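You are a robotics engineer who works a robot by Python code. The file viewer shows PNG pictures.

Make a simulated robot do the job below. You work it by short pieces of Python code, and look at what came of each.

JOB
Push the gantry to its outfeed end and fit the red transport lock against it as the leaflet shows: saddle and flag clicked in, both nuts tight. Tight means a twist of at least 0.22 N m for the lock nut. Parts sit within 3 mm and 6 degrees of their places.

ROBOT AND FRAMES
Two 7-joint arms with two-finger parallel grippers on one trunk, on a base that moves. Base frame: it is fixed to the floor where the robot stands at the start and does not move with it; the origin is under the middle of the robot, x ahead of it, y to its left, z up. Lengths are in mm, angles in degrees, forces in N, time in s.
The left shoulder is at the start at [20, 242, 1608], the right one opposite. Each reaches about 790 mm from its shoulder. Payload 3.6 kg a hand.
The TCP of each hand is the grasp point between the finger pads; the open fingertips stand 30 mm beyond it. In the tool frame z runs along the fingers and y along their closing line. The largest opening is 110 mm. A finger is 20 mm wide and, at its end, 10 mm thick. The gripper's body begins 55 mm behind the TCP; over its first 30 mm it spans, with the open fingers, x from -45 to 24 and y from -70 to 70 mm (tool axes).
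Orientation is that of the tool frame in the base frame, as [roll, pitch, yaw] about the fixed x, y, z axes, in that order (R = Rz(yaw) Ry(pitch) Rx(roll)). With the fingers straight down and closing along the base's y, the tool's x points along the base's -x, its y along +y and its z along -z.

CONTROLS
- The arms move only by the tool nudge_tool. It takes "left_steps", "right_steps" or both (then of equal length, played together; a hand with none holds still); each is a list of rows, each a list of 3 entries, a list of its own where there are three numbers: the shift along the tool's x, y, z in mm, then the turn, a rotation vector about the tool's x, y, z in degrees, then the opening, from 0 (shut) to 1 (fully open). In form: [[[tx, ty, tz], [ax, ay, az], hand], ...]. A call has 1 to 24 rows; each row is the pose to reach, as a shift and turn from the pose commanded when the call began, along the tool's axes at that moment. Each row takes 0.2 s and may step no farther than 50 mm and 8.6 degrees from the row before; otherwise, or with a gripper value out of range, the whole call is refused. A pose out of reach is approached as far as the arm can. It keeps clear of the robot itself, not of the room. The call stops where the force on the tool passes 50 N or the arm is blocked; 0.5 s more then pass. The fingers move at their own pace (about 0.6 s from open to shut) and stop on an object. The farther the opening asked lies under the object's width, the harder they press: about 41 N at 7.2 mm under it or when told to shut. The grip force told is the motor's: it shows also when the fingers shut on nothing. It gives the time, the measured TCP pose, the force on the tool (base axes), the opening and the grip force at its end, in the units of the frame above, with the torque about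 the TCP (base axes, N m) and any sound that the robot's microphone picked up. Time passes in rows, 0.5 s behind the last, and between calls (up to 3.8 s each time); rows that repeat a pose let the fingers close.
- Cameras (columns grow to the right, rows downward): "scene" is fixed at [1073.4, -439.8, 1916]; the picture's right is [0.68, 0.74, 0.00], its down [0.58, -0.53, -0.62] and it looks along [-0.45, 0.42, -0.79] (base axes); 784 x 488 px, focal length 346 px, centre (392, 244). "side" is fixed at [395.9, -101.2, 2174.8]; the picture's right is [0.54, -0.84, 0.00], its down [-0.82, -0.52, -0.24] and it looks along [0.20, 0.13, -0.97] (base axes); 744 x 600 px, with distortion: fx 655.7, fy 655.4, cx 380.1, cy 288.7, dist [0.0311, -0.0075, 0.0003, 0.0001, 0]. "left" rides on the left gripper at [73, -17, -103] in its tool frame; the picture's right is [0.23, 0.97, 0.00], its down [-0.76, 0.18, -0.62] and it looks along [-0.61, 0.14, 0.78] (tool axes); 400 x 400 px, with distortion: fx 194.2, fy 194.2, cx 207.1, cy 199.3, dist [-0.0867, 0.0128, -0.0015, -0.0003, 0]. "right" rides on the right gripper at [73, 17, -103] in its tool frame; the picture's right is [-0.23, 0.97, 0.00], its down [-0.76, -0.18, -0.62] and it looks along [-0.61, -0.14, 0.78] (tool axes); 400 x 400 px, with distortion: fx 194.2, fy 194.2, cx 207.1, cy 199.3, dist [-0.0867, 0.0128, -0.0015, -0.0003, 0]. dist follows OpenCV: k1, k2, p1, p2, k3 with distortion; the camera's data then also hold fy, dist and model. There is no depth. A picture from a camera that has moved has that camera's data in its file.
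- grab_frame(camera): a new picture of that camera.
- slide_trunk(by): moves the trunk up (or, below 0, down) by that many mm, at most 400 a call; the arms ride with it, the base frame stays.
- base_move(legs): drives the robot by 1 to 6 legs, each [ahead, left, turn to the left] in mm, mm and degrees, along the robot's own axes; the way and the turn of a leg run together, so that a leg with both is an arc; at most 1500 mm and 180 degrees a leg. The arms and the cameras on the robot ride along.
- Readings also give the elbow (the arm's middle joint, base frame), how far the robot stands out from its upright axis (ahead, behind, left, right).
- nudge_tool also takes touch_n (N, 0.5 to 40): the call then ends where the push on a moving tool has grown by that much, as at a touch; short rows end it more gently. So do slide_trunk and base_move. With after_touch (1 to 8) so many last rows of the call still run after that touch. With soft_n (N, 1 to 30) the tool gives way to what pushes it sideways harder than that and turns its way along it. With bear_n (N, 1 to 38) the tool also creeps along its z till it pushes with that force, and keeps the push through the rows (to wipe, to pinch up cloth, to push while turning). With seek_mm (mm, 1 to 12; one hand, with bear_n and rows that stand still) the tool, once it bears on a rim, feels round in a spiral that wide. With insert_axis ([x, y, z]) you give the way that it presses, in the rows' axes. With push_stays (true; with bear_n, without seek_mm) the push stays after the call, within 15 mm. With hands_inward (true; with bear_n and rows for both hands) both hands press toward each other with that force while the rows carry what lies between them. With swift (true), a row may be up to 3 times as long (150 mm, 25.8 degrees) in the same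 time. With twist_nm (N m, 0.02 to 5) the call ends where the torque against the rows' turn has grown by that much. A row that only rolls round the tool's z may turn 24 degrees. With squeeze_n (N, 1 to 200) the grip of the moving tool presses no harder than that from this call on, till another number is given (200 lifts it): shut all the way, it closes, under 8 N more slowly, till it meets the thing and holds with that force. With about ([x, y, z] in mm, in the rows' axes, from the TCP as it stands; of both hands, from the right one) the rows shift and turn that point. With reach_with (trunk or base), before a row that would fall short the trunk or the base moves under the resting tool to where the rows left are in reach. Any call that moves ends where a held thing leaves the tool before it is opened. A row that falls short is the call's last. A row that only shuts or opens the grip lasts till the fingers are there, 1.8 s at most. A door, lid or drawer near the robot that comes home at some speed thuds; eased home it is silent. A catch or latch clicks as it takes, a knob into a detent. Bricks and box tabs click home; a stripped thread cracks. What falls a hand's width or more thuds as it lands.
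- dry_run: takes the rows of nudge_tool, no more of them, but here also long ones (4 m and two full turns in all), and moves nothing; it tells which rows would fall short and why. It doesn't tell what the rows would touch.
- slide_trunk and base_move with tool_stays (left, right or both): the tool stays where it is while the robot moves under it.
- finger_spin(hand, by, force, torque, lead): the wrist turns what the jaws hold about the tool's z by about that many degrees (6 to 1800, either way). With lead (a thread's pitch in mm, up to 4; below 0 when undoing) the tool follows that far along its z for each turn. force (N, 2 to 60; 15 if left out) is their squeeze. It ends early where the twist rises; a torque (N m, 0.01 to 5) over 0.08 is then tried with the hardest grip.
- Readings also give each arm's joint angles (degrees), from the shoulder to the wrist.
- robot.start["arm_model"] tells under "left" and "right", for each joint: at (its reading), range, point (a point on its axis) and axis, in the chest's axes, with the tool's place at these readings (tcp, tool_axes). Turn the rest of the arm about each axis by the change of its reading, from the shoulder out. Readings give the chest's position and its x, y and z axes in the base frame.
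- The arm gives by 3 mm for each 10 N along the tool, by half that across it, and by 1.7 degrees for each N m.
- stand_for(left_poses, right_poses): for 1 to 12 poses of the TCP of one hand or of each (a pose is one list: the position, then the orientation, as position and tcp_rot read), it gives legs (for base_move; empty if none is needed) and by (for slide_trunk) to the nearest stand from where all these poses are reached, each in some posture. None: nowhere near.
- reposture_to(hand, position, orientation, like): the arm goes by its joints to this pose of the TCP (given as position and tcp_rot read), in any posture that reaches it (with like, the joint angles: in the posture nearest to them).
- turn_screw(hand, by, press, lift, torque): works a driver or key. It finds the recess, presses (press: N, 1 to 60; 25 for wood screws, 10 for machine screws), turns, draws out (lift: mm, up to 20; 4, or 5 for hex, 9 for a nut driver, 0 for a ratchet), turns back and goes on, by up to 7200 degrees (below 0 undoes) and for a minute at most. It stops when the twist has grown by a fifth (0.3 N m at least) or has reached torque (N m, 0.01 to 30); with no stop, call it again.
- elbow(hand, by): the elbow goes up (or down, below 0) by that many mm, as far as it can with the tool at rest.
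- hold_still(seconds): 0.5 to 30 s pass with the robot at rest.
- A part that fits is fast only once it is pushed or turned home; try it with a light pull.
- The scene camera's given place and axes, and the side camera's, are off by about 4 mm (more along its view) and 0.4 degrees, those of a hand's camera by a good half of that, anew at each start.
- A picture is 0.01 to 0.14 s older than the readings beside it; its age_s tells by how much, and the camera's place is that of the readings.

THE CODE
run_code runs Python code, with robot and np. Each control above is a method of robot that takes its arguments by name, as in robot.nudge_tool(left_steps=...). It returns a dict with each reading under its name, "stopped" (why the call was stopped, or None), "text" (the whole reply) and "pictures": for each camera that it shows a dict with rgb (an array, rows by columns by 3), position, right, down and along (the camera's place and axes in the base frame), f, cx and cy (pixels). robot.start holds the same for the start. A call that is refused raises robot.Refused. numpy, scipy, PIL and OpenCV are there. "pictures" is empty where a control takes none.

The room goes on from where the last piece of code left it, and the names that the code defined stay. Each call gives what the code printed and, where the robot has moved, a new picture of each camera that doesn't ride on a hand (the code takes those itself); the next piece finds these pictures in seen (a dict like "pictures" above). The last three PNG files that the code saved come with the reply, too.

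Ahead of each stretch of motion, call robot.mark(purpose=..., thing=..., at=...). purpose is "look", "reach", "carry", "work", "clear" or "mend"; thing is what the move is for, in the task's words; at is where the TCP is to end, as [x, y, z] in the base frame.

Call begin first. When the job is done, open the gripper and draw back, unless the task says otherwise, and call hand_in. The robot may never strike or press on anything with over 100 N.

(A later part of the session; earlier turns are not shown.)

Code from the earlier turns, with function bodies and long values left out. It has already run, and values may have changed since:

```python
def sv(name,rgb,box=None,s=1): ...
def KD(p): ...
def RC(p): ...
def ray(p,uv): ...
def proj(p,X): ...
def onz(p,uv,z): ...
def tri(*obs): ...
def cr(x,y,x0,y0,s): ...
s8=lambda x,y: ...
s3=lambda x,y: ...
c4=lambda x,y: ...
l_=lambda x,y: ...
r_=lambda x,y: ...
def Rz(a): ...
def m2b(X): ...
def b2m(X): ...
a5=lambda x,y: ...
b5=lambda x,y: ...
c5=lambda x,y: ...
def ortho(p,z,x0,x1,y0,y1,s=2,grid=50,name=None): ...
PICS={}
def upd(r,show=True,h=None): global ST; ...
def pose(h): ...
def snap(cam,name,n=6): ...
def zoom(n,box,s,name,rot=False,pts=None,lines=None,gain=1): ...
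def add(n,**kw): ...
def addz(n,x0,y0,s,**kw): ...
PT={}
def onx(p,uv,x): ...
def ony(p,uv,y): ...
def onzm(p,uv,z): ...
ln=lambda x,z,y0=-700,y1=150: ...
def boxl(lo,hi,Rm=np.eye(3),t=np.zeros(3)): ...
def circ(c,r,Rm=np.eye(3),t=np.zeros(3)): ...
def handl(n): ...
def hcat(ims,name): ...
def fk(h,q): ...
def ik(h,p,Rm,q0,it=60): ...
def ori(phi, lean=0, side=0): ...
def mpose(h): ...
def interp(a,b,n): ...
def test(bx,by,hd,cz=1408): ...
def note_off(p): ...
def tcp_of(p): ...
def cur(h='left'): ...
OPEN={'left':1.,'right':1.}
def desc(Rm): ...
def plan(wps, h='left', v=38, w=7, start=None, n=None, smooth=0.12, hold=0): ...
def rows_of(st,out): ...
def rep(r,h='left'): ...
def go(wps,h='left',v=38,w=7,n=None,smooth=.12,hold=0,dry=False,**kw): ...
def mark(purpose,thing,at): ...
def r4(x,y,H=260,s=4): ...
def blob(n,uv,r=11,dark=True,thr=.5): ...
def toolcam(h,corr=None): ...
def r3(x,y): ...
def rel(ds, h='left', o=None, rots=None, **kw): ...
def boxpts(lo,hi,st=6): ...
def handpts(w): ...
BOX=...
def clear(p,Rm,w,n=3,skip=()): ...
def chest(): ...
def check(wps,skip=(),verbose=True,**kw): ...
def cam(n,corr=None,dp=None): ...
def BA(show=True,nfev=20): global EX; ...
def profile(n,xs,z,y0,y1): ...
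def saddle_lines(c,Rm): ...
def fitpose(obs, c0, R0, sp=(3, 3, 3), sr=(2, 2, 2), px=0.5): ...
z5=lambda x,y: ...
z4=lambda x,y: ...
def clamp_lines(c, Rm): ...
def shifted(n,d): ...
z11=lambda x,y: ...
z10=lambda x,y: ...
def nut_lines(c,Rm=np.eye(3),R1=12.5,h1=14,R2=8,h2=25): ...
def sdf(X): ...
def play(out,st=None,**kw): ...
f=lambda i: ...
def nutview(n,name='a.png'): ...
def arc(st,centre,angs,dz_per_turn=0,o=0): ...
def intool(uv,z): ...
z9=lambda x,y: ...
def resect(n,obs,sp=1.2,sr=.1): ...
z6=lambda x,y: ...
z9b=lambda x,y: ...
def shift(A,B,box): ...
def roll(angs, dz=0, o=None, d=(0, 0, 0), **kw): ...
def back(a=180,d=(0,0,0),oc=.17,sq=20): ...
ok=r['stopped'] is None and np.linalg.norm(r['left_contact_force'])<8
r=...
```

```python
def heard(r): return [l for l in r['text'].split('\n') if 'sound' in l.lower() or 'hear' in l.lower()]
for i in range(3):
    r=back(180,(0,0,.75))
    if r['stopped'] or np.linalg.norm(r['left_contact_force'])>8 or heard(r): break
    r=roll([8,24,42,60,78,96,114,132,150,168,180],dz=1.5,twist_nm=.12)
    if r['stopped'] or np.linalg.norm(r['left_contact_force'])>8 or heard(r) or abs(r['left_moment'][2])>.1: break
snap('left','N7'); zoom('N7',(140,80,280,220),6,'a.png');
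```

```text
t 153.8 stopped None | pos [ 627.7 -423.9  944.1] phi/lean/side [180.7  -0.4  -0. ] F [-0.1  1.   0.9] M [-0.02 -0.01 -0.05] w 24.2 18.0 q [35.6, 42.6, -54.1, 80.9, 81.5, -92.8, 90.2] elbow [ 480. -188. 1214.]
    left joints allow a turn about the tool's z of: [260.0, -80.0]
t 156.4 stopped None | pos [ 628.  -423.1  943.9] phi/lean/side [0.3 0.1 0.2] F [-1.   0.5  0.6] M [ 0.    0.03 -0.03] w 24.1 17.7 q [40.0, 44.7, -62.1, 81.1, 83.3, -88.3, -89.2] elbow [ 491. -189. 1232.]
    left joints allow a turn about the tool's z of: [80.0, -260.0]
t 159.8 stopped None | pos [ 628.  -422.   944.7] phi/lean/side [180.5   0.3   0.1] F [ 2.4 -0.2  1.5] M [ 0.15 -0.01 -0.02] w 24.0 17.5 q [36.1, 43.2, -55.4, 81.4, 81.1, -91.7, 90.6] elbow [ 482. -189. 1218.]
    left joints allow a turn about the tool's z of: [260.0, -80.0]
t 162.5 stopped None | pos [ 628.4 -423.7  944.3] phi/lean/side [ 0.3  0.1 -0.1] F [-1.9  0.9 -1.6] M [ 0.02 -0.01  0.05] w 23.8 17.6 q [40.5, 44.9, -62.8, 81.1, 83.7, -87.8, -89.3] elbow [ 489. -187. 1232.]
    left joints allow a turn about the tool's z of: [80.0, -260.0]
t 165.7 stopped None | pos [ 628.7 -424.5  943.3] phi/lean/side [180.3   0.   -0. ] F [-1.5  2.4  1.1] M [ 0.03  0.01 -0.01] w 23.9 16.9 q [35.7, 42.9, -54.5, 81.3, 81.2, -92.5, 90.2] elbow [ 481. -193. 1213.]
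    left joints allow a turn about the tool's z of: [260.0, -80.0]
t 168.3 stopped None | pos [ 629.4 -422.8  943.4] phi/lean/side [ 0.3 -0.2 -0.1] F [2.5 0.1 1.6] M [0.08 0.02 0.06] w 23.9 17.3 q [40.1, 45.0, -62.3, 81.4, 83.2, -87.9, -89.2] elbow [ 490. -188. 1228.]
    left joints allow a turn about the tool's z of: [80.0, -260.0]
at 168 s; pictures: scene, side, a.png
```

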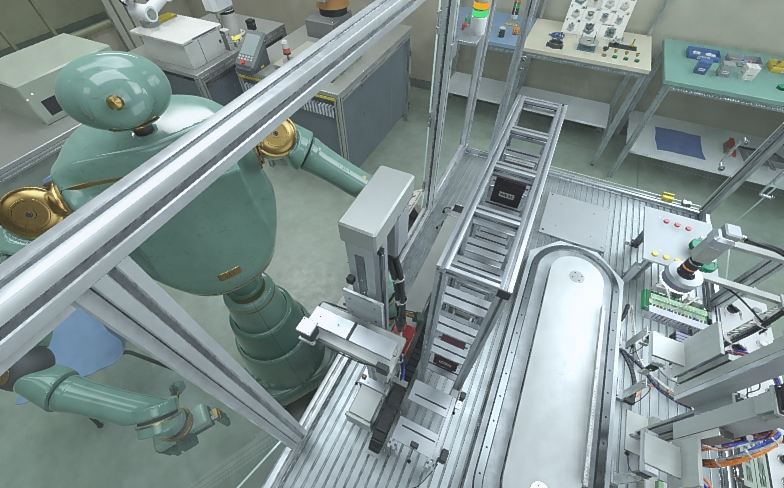

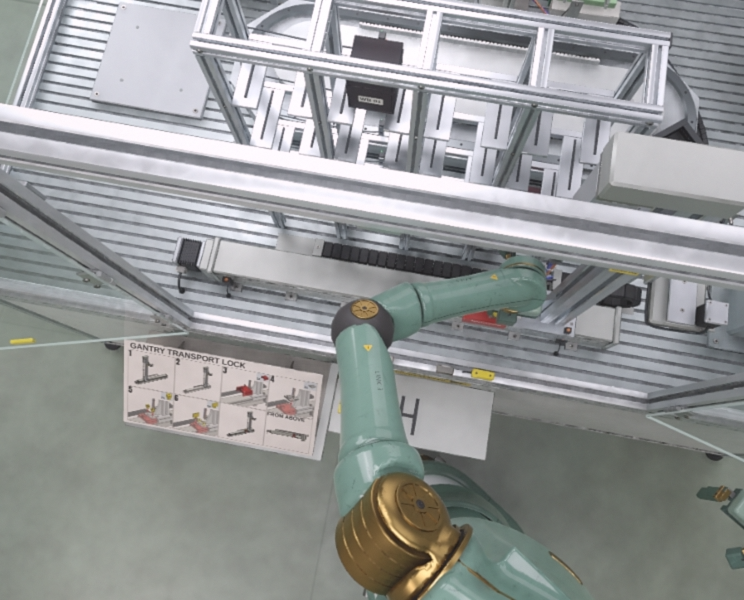

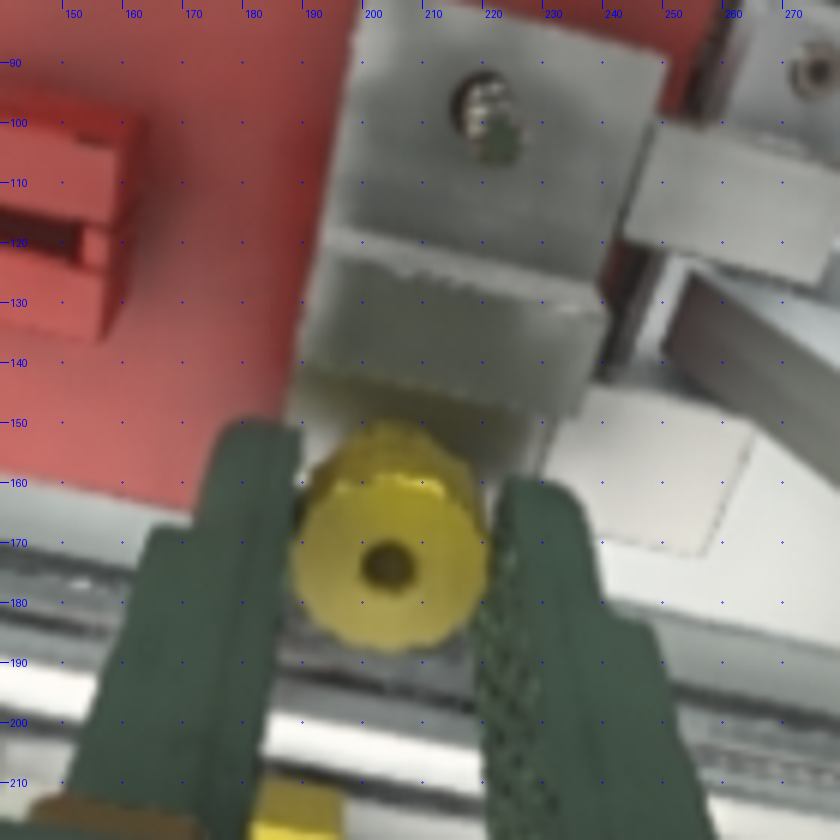

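```python
NS=5
for i in range(4):
    r=back(180,(0,0,.5))
    if r['stopped'] or np.linalg.norm(r['left_contact_force'])>8 or heard(r): break
    r=roll([8,24,42,60,78,96,114,132,150,168,180],dz=1,twist_nm=.12); NS+=1
    if r['stopped'] or np.linalg.norm(r['left_contact_force'])>8 or heard(r) or abs(r['left_moment'][2])>.1: break
snap('left','N8'); zoom('N8',(140,80,280,220),6,'a.png'); print(NS)
```

```text
t 171.7 stopped None | pos [ 629.8 -422.7  944.4] phi/lean/side [180.5  -0.2   0. ] F [ 0.5 -2.6  0.4] M [-0.   -0.03 -0.01] w 23.9 16.9 q [36.2, 43.0, -55.3, 80.9, 81.6, -92.0, 90.1] elbow [ 478. -189. 1217.]
    left joints allow a turn about the tool's z of: [260.0, -80.0]
t 174.4 stopped None | pos [ 628.5 -422.7  943.6] phi/lean/side [ 0.6 -0.1  0.1] F [0.9 1.8 0.6] M [-0.03  0.04  0.02] w 23.9 17.3 q [40.3, 44.8, -62.8, 81.1, 83.2, -87.7, -88.9] elbow [ 491. -188. 1230.]
    left joints allow a turn about the tool's z of: [80.0, -260.0]
t 177.7 stopped None | pos [ 629.2 -423.7  942.3] phi/lean/side [180.2  -0.    0.1] F [-0.2 -1.6 -0.9] M [-0.04 -0.04  0.04] w 23.9 18.2 q [35.3, 42.9, -54.2, 81.3, 81.0, -92.0, 89.8] elbow [ 479. -192. 1215.]
    left joints allow a turn about the tool's z of: [260.0, -80.0]
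t 180.0 stopped stopped in row 9 (left hand): the torque grew by the amount asked; the commanded pose is now the measured one | pos [ 627.8 -424.   943.3] phi/lean/side [51.3  0.2 -0. ] F [-0.8  1.   0.7] M [-0.04 -0.02 -0.09] w 23.5 19.6 q [38.8, 44.1, -60.1, 80.9, 82.8, -89.0, -38.7] elbow [ 488. -191. 1225.]
    left joints allow a turn about the tool's z of: [130.0, -210.0] | stopped in row 9 (left hand): the torque grew by the amount asked; the commanded pose is now the measured one
7
at 180 s; pictures: scene, side, a.png
```

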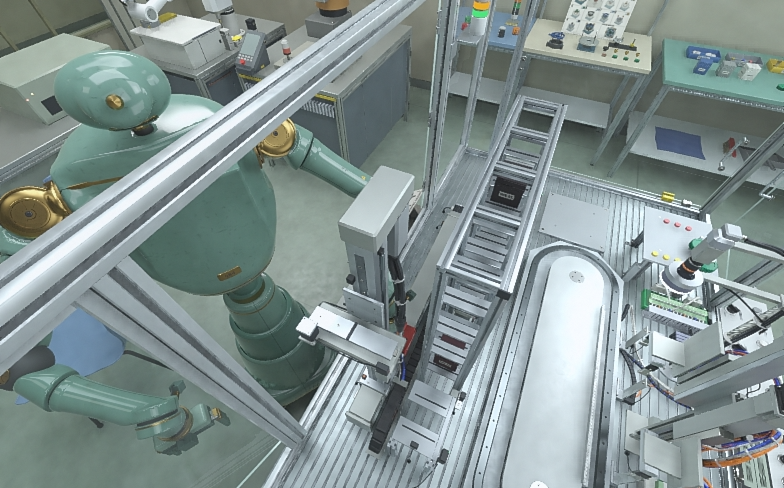

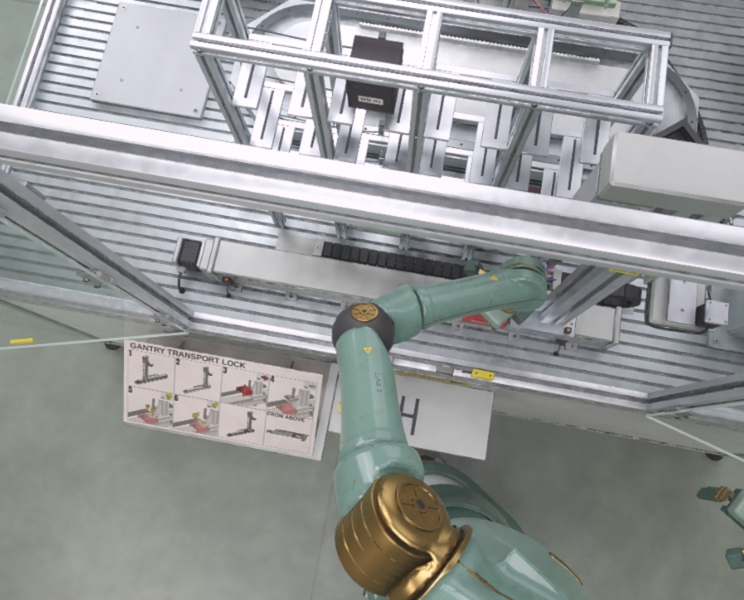

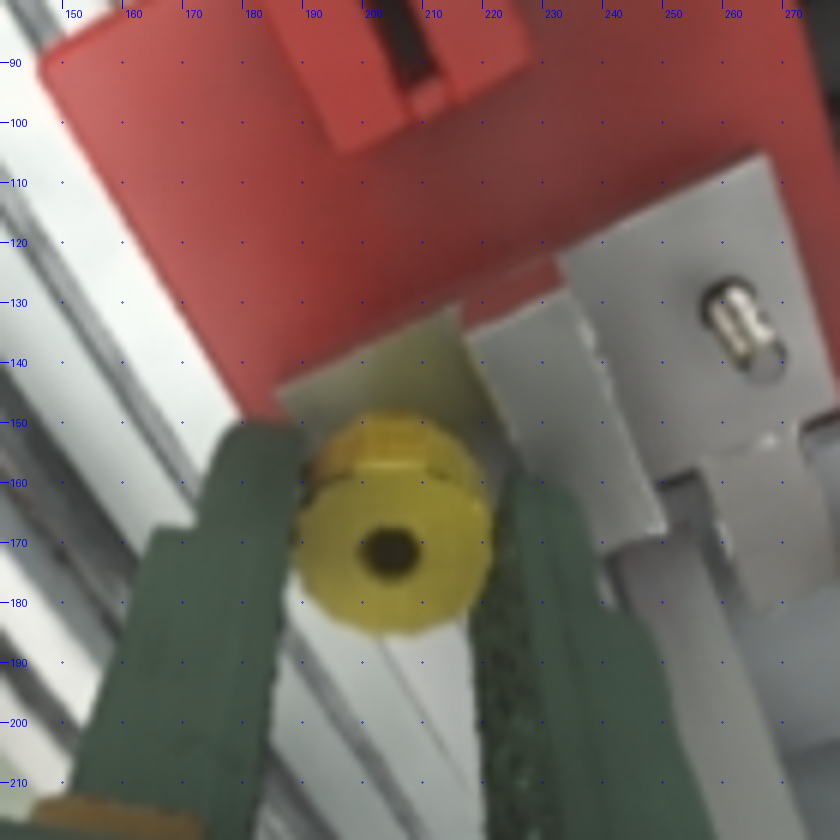

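```python
r=roll([1e-6,.3,.6,.9,1.2,1.5],o=0,squeeze_n=200,twist_nm=.45)
def tq(n=8):
    L=[]
    for i in range(n):
        g=robot.grab_frame(camera='left'); 
        if 'left_moment' in g: L.append(g['left_moment'])
    return np.array(L)
print(tq(3))
```

```text
t 181.8 stopped None | pos [ 627.2 -424.4  943.6] phi/lean/side [50.4  0.2  0.1] F [-0.4  0.7  0. ] M [-0.01 -0.02  0.15] w 23.7 39.8 q [38.8, 44.2, -60.1, 81.1, 82.7, -89.0, -39.3] elbow [ 488. -191. 1225.]
    left joints allow a turn about the tool's z of: [130.0, -210.0]
[]
at 182 s; pictures: scene, side
```

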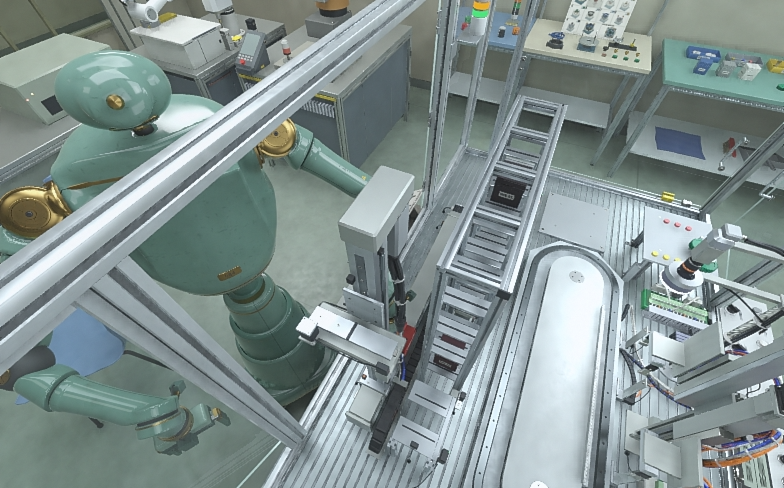

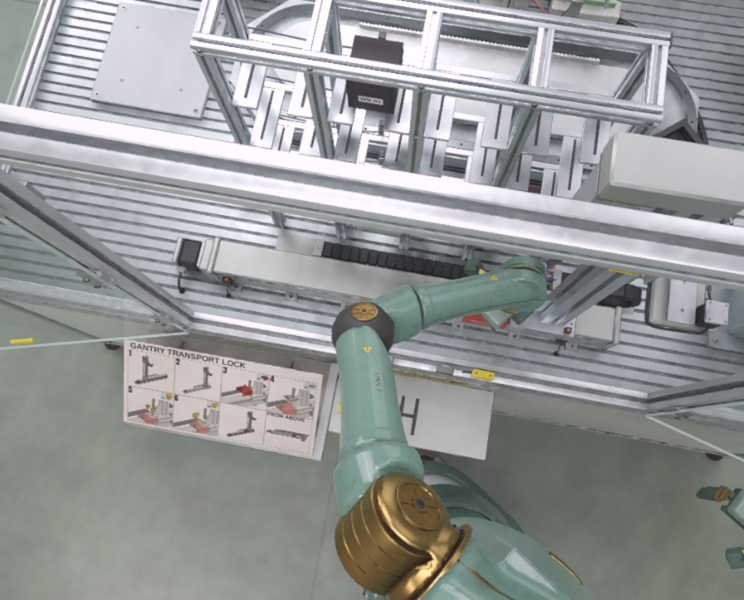

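```python
snap('left','N9')
r=roll(list(np.arange(1,13)*.8),o=0,twist_nm=.2)
snap('left','N10')
hcat([zoom('N9',(170,135,240,205),8,None),zoom('N10',(170,135,240,205),8,None)],'a.png')
```

```text
t 185.1 stopped None | pos [ 628.2 -424.1  942.3] phi/lean/side [41.4  0.4  0. ] F [-2.1  0.9 -0.4] M [-0.01  0.11  0.34] w 23.7 40.1 q [39.1, 44.2, -60.5, 80.8, 83.1, -88.9, -48.5] elbow [ 486. -192. 1228.]
    left joints allow a turn about the tool's z of: [120.0, -220.0]
at 185 s; pictures: scene, side, a.png
```

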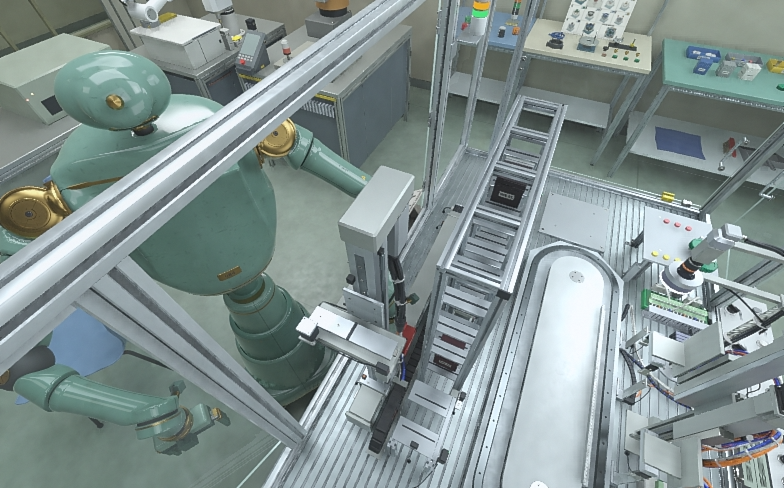

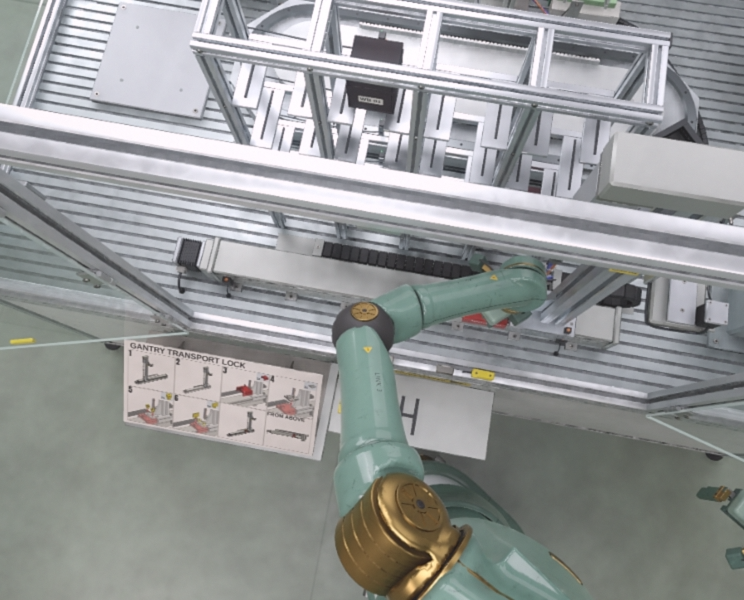

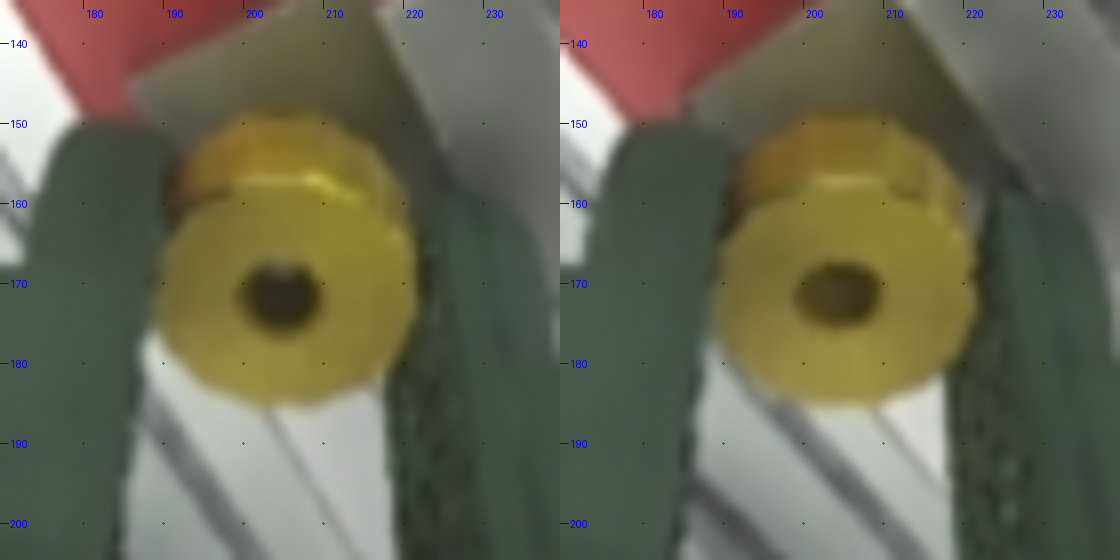

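```python
r=robot.hold_still(seconds=.5); rep(r); print(r['text'])
```

```text
t 185.6 stopped None | pos [ 627.6 -424.5  942.7] phi/lean/side [41.3  0.3  0. ] F [-2.7  1.   0.1] M [ 0.02 -0.04  0.14] w 23.7 39.9 q [39.1, 44.2, -60.5, 80.9, 83.1, -88.8, -48.8] elbow [ 486. -192. 1228.]
    left_mean force: [-1.72, 0.18, 0.01] | right_mean force: [-0.11, -0.22, 0.29]
clock: 185.6
left_position: [741.6, -155.1, 942.8]
left_tcp_rot: [-179.9, 0.3, 63.4]
left_contact_force: [-2.9, -0.1, 0.1]
left_mean force: [-1.72, 0.18, 0.01]
left_moment: [0.03, -0.03, 0.14]
left_gripper_width: 23.7
left_gripper_force: 39.9
left_joint angles: [39.1, 44.2, -60.5, 80.9, 83.1, -88.8, -48.8]
left_elbow: [522.6, 6.3, 1227.8]
right_position: [632.6, -685.2, 955.1]
right_tcp_rot: [180.0, -0.1, 169.8]
right_contact_force: [-0.3, 0.7, 0.4]
right_mean force: [-0.11, -0.22, 0.29]
right_moment: [0.02, 0.01, -0.01]
right_gripper_width: 109.9
right_gripper_force: 0.1
right_joint angles: [41.3, 37.2, -65.5, 88.5, 81.1, -96.1, 75.0]
right_elbow: [392.3, -831.0, 1214.3]
trunk travel left (down, up): [-521.0, 242.0]
robot x, y, heading: [257.7, -391.5, -10.4]
stands out: [493.0, 326.0, 517.0, 486.0]
chest position: [267.8, -392.0, 1407.9]
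chest axes: [[0.9839, -0.1774, -0.0219], [0.1774, 0.9841, -0.0001], [0.0216, -0.0038, 0.9998]]
at 186 s; pictures: scene, side
```

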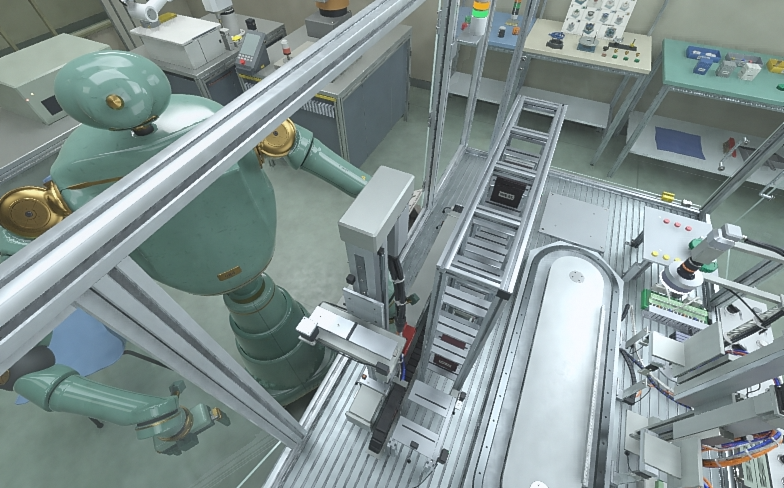

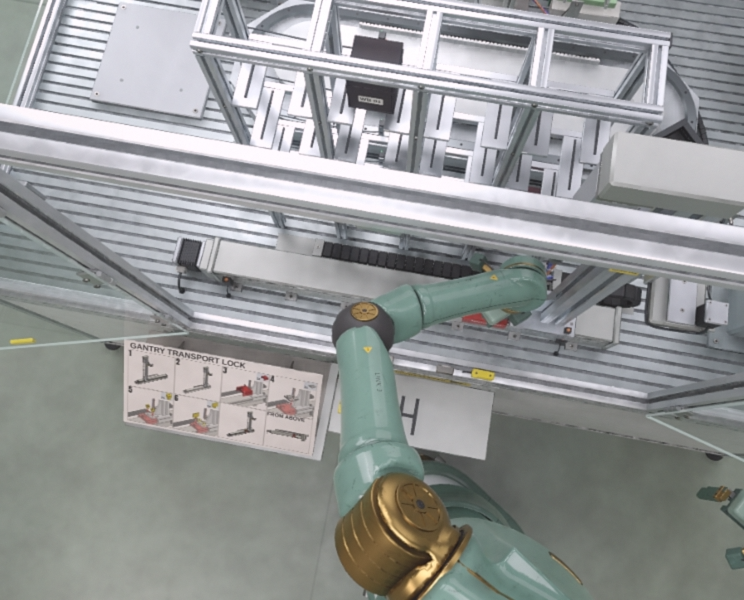

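```python
r=roll(list(np.arange(1,15)*.5),o=0,twist_nm=.26)
snap('left','N11')
hcat([zoom('N10',(170,135,240,205),8,None),zoom('N11',(170,135,240,205),8,None)],'a.png')
```

```text
t 191.2 stopped None | pos [ 627.2 -423.8  943.2] phi/lean/side [34.4  0.1 -0. ] F [-1.2 -1.   0.1] M [0.09 0.01 0.34] w 23.7 40.0 q [39.2, 44.2, -60.9, 81.0, 82.9, -88.8, -55.3] elbow [ 486. -192. 1228.]
    left joints allow a turn about the tool's z of: [110.0, -230.0]
at 191 s; pictures: scene, side, a.png
```

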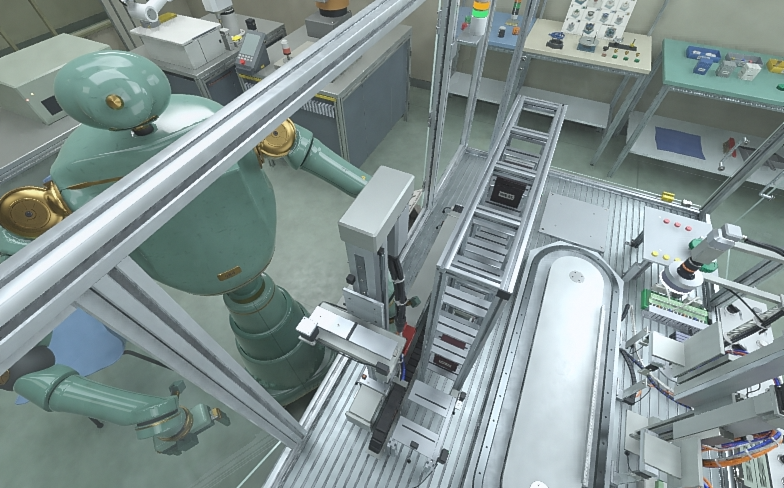

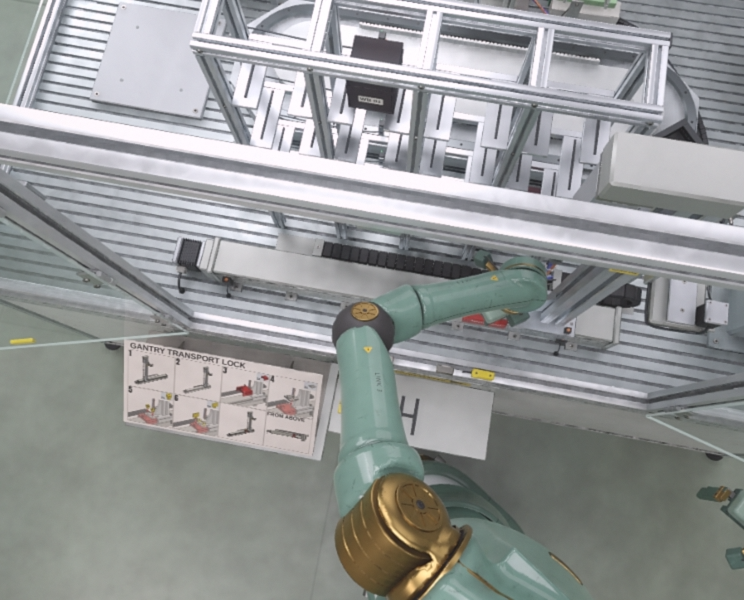

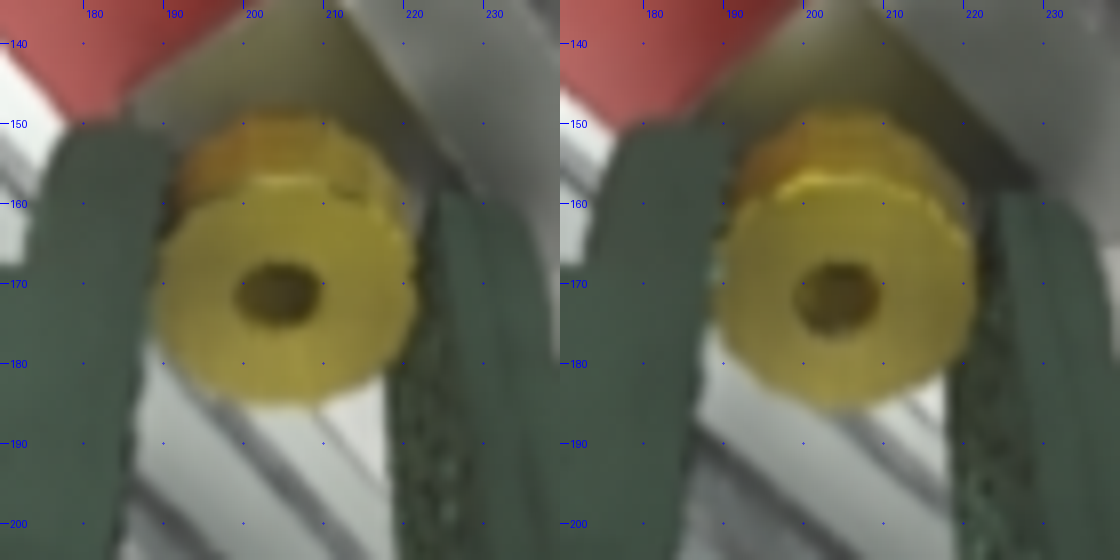

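```python
RS=np.array([677.1,-423.5,0])
for L in (6,9,12,15,20,28):
    s=''
    for ph in range(220,9,-15):
        Rm=ori(ph,L); p=RS+[0,0,921]-24*Rm[:,2]
        c_=clear(p,Rm,34,1)[0]; s+=f'{ph}:{c_[0]:.0f}{c_[1][:2]}/{c_[2][:3]} '
    print(L,s)
print([k for k in PICS])
```

```text
6 220:-13wr/sle 205:-10bo/cab 190:-9bo/cab 175:-10bo/cab 160:3bo/cab 145:10wr/sle 130:5mo/cab 115:8mo/cab 100:9mo/cab 85:7mo/cab 70:6mo/cab 55:10wr/sle 40:-3ca/rac 25:-21ca/rac 10:-32ca/rac 
9 220:-14wr/sle 205:-11bo/cab 190:-9bo/cab 175:-7bo/cab 160:7bo/cab 145:12mo/cab 130:9mo/cab 115:12mo/cab 100:14mo/cab 85:12mo/cab 70:9mo/cab 55:8bo/rac 40:-8ca/rac 25:-27ca/rac 10:-38ca/rac 
12 220:-11wr/sle 205:-10bo/cab 190:-9bo/cab 175:-2bo/cab 160:11bo/cab 145:14mo/cab 130:13mo/cab 115:17mo/cab 100:19mo/cab 85:16mo/cab 70:9bo/rac 55:5bo/rac 40:-13ca/rac 25:-32ca/rac 10:-45ca/rac 
15 220:-10bo/cab 205:-11bo/cab 190:-9bo/cab 175:2bo/cab 160:16bo/cab 145:17fi/gus 130:16fi/gus 115:20fi/gus 100:23bo/rac 85:18bo/rac 70:7bo/rac 55:1bo/rac 40:-17ca/rac 25:-38ca/rac 10:-50ca/rac 
20 220:-11bo/cab 205:-11bo/cab 190:-5bo/cab 175:9bo/cab 160:16fi/gus 145:17fi/gus 130:16fi/gus 115:20fi/gus 100:24bo/rac 85:17bo/rac 70:4bo/rac 55:-9wr/rac 40:-24ca/rac 25:-46ca/rac 10:-60ca/rac 
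28 220:-10bo/cab 205:-9bo/cab 190:6bo/cab 175:15fi/cab 160:15fi/gus 145:17fi/gus 130:17fi/gus 115:21fi/gus 100:26fi/gus 85:16bo/rac 70:-1wr/rac 55:-24wr/rac 40:-44wr/rac 25:-58wr/rac 10:-72ca/rac 
['scene0', 'side0', 'left0', 'right0', 'L1', 'R1', 'S1', 'C1', '_', 'L2', 'L3', 'R3', 'L4', 'L5', 'L6', 'L7', 'S2', 'C2', 'L8', 'S3', 'L9', 'S4', 'C4', 'L10', 'L11', 'L12', 'S5', 'C5', 'L13', 'L14', 'L15', 'L16', 'L17', 'S6', 'C6', 'L18', 'S7', 'C7', 'L19', 'L20', 'L21', 'L22', 'S8', 'L23', 'L24', 'L25', 'L26', 'L27', 'L28', 'S9', 'C9', 'L29', 'L30', 'L31', 'S10', 'N1', 'SN1', 'N2', 'N3', 'N4', 'N5', 'N6', 'N7', 'N8', 'N9', 'N10', 'N11']
at 191 s; pictures: none, as the robot has not moved
```

```python
print(BOX)
for L in (20,24,28,32):
    s=''
    for ph in (190,200,210,220,230):
        Rm=ori(ph,L); p=PT['nut1']+[0,0,-4]-24*Rm[:,2]
        s+=f'{ph}:{clear(p,Rm,34,2)} '
    print(L,s)
Rg=ori(210,28); G=PT['nut1']+[0,0,-4]-24*Rg[:,2]
p0,R0=cur()
W1=[(p0+[0,0,22],ori(45),.33),([600,-385,985],ori(100,4),.33),([520,-280,975],ori(165,14),.33)]
check(W1,w=8.3,v=40)
```

```text
{'wall': ([499, -900, 0], [532, 300, 841.5]), 'sw1': ([500, -167, 800], [520, -120, 862]), 'sw2': ([499, -441, 800], [520, -393, 862]), 'cab2': ([505, -393, 800], [515, -374, 855]), 'cab1': ([505, -186, 800], [515, -167, 855]), 'latch1': ([499, -238.5, 800], [514, -203, 852.5]), 'latch2': ([499, -360, 800], [515, -324.5, 852.5]), 'tray': ([350, -468, 690], [497, -122, 701]), 'shelf': ([285, -122, 690], [497, 340, 706]), 'rail': ([617, -660, 800], [689, 160, 877.5]), 'carr': ([611, -580, 855], [696, -451.3, 889.5]), 'col': ([627, -560, 880], [679, -508, 1560]), 'rack': ([755, -500, 800], [900, 80, 1470]), 'motorZ': ([622, -560, 1380], [680, -422, 1560])}
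20 190:[(-5.0, 'body', 'leaflet'), (6.5, 'fing', 'shelf')] 200:[(-2.1, 'body', 'leaflet'), (6.6, 'fing', 'shelf')] 210:[(2.6, 'body', 'leaflet'), (6.9, 'fing', 'wall')] 220:[(-1.1, 'body', 'wall'), (4.0, 'fing', 'wall')] 230:[(-8.5, 'body', 'wall'), (-0.2, 'body', 'cab1')] 
24 190:[(-4.4, 'body', 'leaflet'), (6.0, 'fing', 'shelf')] 200:[(-0.2, 'body', 'leaflet'), (6.1, 'fing', 'shelf')] 210:[(5.5, 'body', 'leaflet'), (6.8, 'fing', 'wall')] 220:[(3.3, 'body', 'wall'), (3.9, 'fing', 'wall')] 230:[(-4.8, 'body', 'wall'), (1.9, 'fing', 'wall')] 
28 190:[(-3.4, 'body', 'leaflet'), (5.6, 'fing', 'shelf')] 200:[(1.8, 'body', 'leaflet'), (5.7, 'fing', 'shelf')] 210:[(6.7, 'fing', 'wall'), (6.8, 'fing', 'shelf')] 220:[(3.9, 'fing', 'wall'), (7.6, 'body', 'wall')] 230:[(-1.1, 'body', 'wall'), (1.9, 'fing', 'wall')] 
32 190:[(-2.4, 'body', 'leaflet'), (5.2, 'fing', 'shelf')] 200:[(3.7, 'body', 'leaflet'), (5.2, 'fing', 'shelf')] 210:[(6.2, 'fing', 'shelf'), (6.7, 'fing', 'wall')] 220:[(3.9, 'fing', 'wall'), (8.7, 'fing', 'shelf')] 230:[(1.8, 'fing', 'wall'), (2.5, 'body', 'wall')] 
[ 627. -424.  950.] [38.  0. -0.] 0.1 [ 39.  45. -61.  83.  83. -90. -51.] 0 [ 488. -186. 1228.] [(14.9, 'body', 'cable')]
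[ 626. -422.  959.] [44.  0. -0.] 0.3 [ 39.  46. -60.  85.  85. -91. -44.] 0 [ 489. -180. 1232.] [(17.9, 'body', 'cable')]
[ 624. -419.  967.] [52.  1. -0.] 0.33 [ 39.  48. -60.  87.  85. -92. -35.] 0 [ 489. -173. 1236.] [(22.3, 'body', 'cable')]
[ 620. -413.  971.] [60.  1. -0.] 0.33 [ 38.  49. -59.  89.  86. -91. -27.] 0 [ 487. -165. 1239.] [(26.3, 'body', 'cable')]
[ 616. -408.  974.] [68.  2. -0.] 0.33 [ 37.  51. -59.  91.  86. -90. -18.] 0 [ 485. -156. 1241.] [(31.6, 'body', 'cable')]
[ 612. -402.  976.] [76.  2. -0.] 0.33 [ 36.  52. -58.  93.  86. -90. -10.] 0 [ 483. -147. 1244.] [(40.4, 'body', 'cable')]
[ 608. -396.  979.] [84.  3. -0.] 0.33 [ 35.  54. -58.  95.  86. -89.  -2.] 0 [ 480. -139. 1248.] [(51.5, 'body', 'cable')]
[ 604. -390.  982.] [92.  3. -0.] 0.33 [ 34.  56. -57.  97.  85. -88.   6.] 0 [ 478. -130. 1251.] [(63.5, 'body', 'sleeve')]
[ 598. -383.  984.] [100.   4.  -0.] 0.33 [ 32.  58. -56. 100.  84. -86.  14.] 0 [ 474. -119. 1255.] [(75.6, 'fing', 'rail')]
[ 590. -372.  984.] [108.   5.  -1.] 0.33 [ 30.  60. -56. 103.  82. -83.  22.] 0 [ 468. -106. 1261.] [(75.7, 'fing', 'rail')]
[ 580. -359.  983.] [116.   6.  -1.] 0.33 [ 27.  63. -55. 107.  78. -80.  31.] 0 [ 461.  -91. 1268.] [(75.8, 'fing', 'rail')]
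[ 571. -347.  981.] [124.   8.  -1.] 0.33 [ 23.  66. -55. 110.  75. -76.  40.] 0 [ 454.  -78. 1276.] [(77.2, 'fing', 'rail')]
[ 561. -334.  980.] [131.   9.  -1.] 0.33 [ 20.  69. -54. 113.  70. -73.  50.] 0 [ 447.  -66. 1284.] [(79.0, 'fing', 'rail')]
[ 551. -321.  979.] [139.  10.  -1.] 0.33 [ 17.  71. -54. 116.  66. -71.  60.] 0 [ 442.  -56. 1293.] [(82.1, 'fing', 'rail')]
[ 541. -308.  978.] [147.  11.  -1.] 0.33 [ 13.  73. -53. 118.  61. -68.  70.] 0 [ 436.  -47. 1302.] [(86.7, 'fing', 'rail')]
[ 532. -295.  976.] [155.  13.  -1.] 0.33 [ 10.  76. -53. 121.  56. -67.  81.] 0 [ 432.  -39. 1310.] [(92.3, 'fing', 'latch2')]
[ 524. -285.  975.] [162.  14.  -0.] 0.33 [  7.  77. -53. 122.  52. -66.  90.] 0 [ 428.  -34. 1317.] [(92.2, 'fing', 'latch2')]
[ 520. -280.  975.] [165.  14.   0.] 0.33 [  5.  78. -53. 123.  50. -66.  95.] 0 [ 427.  -32. 1320.] [(92.5, 'fing', 'latch1')]
every row is in reach
at 191 s; pictures: scene, side
```

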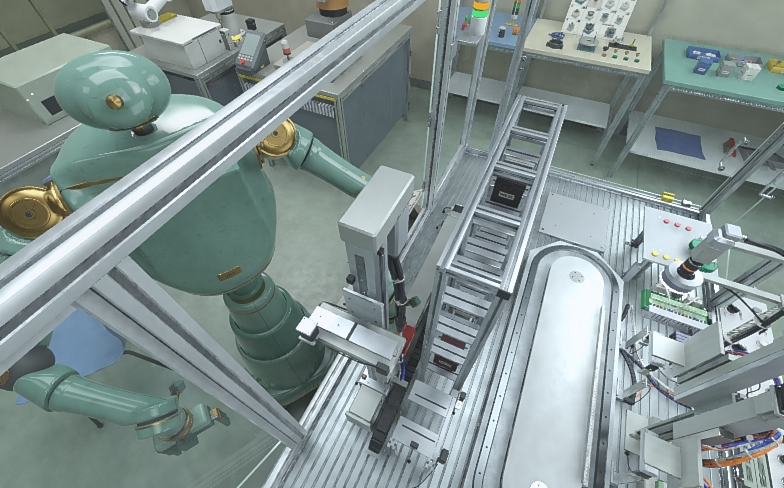

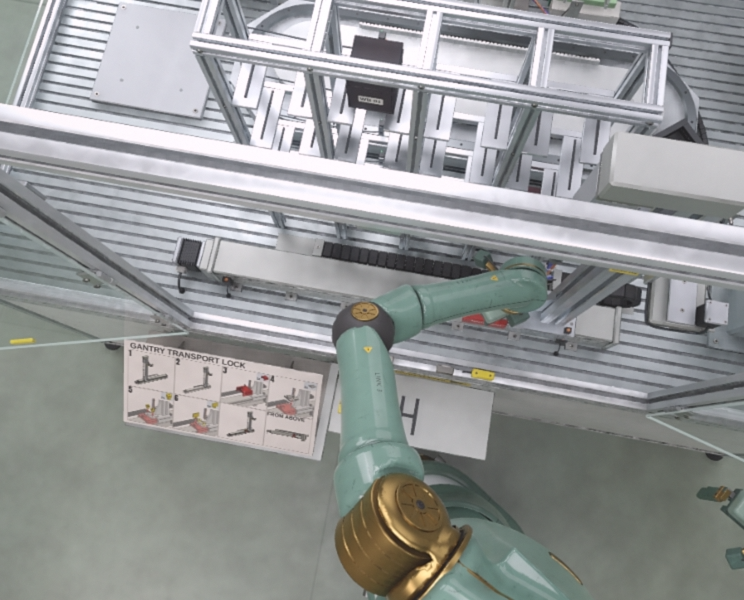

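```python
Rg=ori(209,28); G=PT['nut1']+[0,0,-4.5]-24*Rg[:,2]; PG=G-45*Rg[:,2]+[0,-3,0]
p0,R0=cur()
W1=[(p0+[0,0,20],ori(44),.31),([595,-385,980],ori(100,4),.31),([480,-270,955],ori(160,16),.31),([430,-200,865],ori(198,26),.31),(PG,Rg,.31)]
OPEN['left']=.31
check(W1,w=10,v=38,n=23)
OPEN['left']=0
```

```text
[ 627. -424.  951.] [38.  0. -0.] 0.31 [ 39.  45. -61.  83.  84. -90. -51.] 0 [ 488. -185. 1229.] [(15.0, 'body', 'cable')]
[ 625. -421.  959.] [45.  0. -0.] 0.31 [ 39.  46. -60.  85.  85. -91. -43.] 0 [ 489. -179. 1232.] [(19.4, 'body', 'cable')]
[ 621. -417.  966.] [54.  1. -0.] 0.31 [ 39.  48. -60.  87.  85. -91. -33.] 0 [ 488. -171. 1236.] [(24.8, 'body', 'cable')]
[ 616. -411.  969.] [63.  1. -0.] 0.31 [ 38.  50. -59.  90.  85. -90. -24.] 0 [ 485. -161. 1238.] [(29.6, 'body', 'cable')]
[ 611. -405.  971.] [72.  2. -0.] 0.31 [ 36.  52. -58.  92.  85. -90. -15.] 0 [ 483. -151. 1241.] [(37.2, 'body', 'cable')]
[ 606. -399.  974.] [80.  3. -0.] 0.31 [ 35.  53. -58.  95.  85. -89.  -6.] 0 [ 480. -142. 1244.] [(48.3, 'body', 'cable')]
[ 601. -392.  977.] [89.  3. -0.] 0.31 [ 34.  55. -57.  97.  85. -87.   3.] 0 [ 477. -132. 1248.] [(62.0, 'body', 'cable')]
[ 593. -383.  978.] [98.  4. -0.] 0.31 [ 31.  57. -57. 100.  83. -85.  13.] 0 [ 472. -120. 1253.] [(69.7, 'fing', 'rail')]
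[ 581. -371.  977.] [107.   5.  -1.] 0.31 [ 28.  61. -56. 104.  80. -82.  22.] 0 [ 464. -103. 1259.] [(69.5, 'fing', 'rail')]
[ 565. -355.  973.] [115.   7.  -1.] 0.31 [ 24.  64. -55. 109.  75. -77.  32.] 0 [ 454.  -84. 1268.] [(71.0, 'fing', 'rail')]
[ 548. -338.  970.] [124.   9.  -2.] 0.31 [ 19.  68. -55. 113.  69. -72.  43.] 0 [ 445.  -67. 1278.] [(74.6, 'fing', 'rail')]
[ 532. -322.  966.] [133.  11.  -2.] 0.31 [ 13.  71. -54. 117.  61. -68.  55.] 0 [ 436.  -53. 1288.] [(81.6, 'fing', 'latch2')]
[ 515. -305.  963.] [141.  12.  -1.] 0.31 [  8.  74. -54. 120.  53. -64.  68.] 0 [ 428.  -41. 1299.] [(78.1, 'fing', 'latch2')]
[ 498. -288.  958.] [150.  14.  -1.] 0.31 [  2.  76. -54. 123.  45. -62.  82.] 0 [ 421.  -32. 1307.] [(76.9, 'fing', 'latch2')]
[ 483. -272.  950.] [159.  16.  -1.] 0.31 [ -3.  76. -53. 124.  36. -62.  96.] 0 [ 414.  -26. 1309.] [(66.6, 'fing', 'latch1')]
[ 470. -256.  936.] [168.  18.  -1.] 0.31 [ -8.  75. -53. 123.  28. -64. 110.] 0 [ 404.  -23. 1302.] [(56.4, 'fing', 'latch1')]
[ 458. -240.  916.] [176.  20.  -1.] 0.31 [-13.  72. -53. 121.  21. -66. 122.] 0 [ 392.  -22. 1287.] [(43.8, 'fing', 'latch1')]
[ 447. -224.  896.] [185.  23.  -1.] 0.31 [-16.  68. -52. 117.  16. -69. 132.] 0 [ 376.  -22. 1270.] [(35.4, 'fing', 'latch1')]
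[ 438. -209.  874.] [193.  25.  -1.] 0.31 [-19.  64. -51. 113.  12. -71. 141.] 0 [ 360.  -24. 1253.] [(33.4, 'fing', 'latch1')]
[ 434. -194.  848.] [199.  26.  -0.] 0.31 [-20.  60. -50. 106.  10. -70. 146.] 0 [ 345.  -30. 1235.] [(34.4, 'fing', 'latch1')]
[ 435. -181.  819.] [204.  27.  -0.] 0.31 [-19.  55. -50.  98.   7. -67. 148.] 0 [ 334.  -40. 1216.] [(31.5, 'fing', 'wall')]
[ 438. -171.  794.] [207.  28.  -0.] 0.31 [-18.  52. -50.  91.   6. -64. 149.] 0 [ 327.  -51. 1201.] [(27.5, 'fing', 'wall')]
[ 440. -166.  782.] [209.  28.   0.] 0.31 [-17.  50. -50.  87.   5. -62. 150.] 0 [ 324.  -57. 1193.] [(25.5, 'fing', 'wall')]
every row is in reach
at 191 s; pictures: scene, side
```

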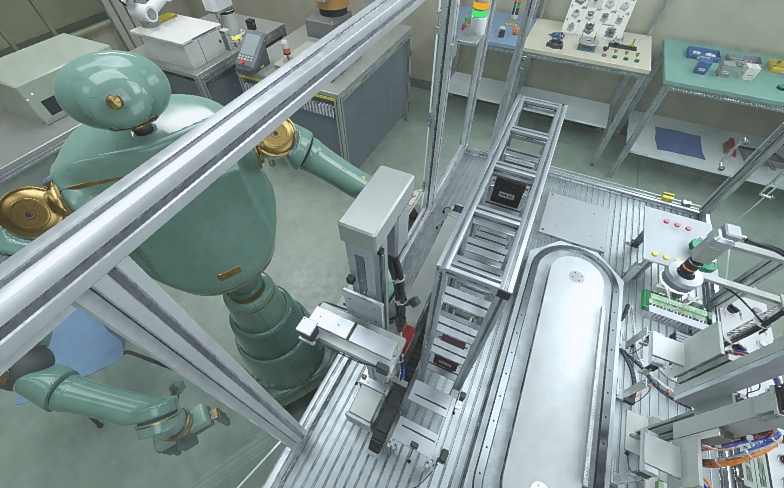

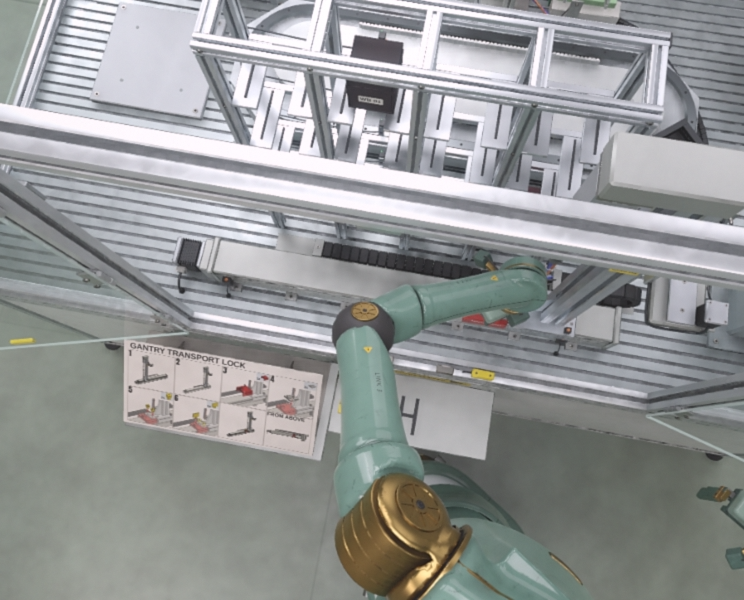

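```python
p0,R0=cur()
mark('clear','front lock nut',p0+[-2,3,24])
r=play([(p0,R0,.31),(p0+[0,0,6],ori(36),.31),(p0+[0,1,15],ori(42),.31),(p0+[-2,3,24],ori(50),.31)],(p0,R0))
if not r['stopped'] and not heard(r):
    mark('reach','second lock nut',G)
    r=go(W1[1:],w=8,v=38,n=24)
snap('left','N12'); snap('side','SN2')
print(shift(PICS['S8']['rgb'].astype(float),PICS['SN2']['rgb'].astype(float),(458,318,486,327)))
zoom(cam('N12'),(100,40,300,220),5,'a.png',lines=nut_lines(PT['nut1'],np.eye(3),12,12,7.3,25),pts=np.array([PT[k] for k in('f_fl','f_fr','f_br','f_bl','tang')]));
zoom('SN2',(430,250,580,360),6,'b.png');
```

```text
t 192.7 stopped None | pos [ 626.5 -421.8  967.3] phi/lean/side [49.3 -0.1 -0.1] F [-0.8 -0.2  0.6] M [-0.   -0.01 -0.02] w 34.2 0.1 q [40.1, 46.7, -60.1, 85.9, 85.3, -92.5, -37.0] elbow [ 493. -178. 1235.]
    left joints allow a turn about the tool's z of: [130.0, -210.0]
t 198.1 stopped None | pos [ 439.7 -164.6  781.5] phi/lean/side [208.8  27.8  -0. ] F [-0.6  0.2 -0.7] M [ 0.02  0.02 -0.01] w 34.2 0.1 q [-17.2, 49.5, -49.3, 87.0, 4.7, -61.8, 148.9] elbow [ 323.  -57. 1193.]
    left joints allow a turn about the tool's z of: [360.0, -120.0]
[-0.02 -0.01  1.    1.    1.  ]
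at 198 s; pictures: scene, side, a.png, b.png
```

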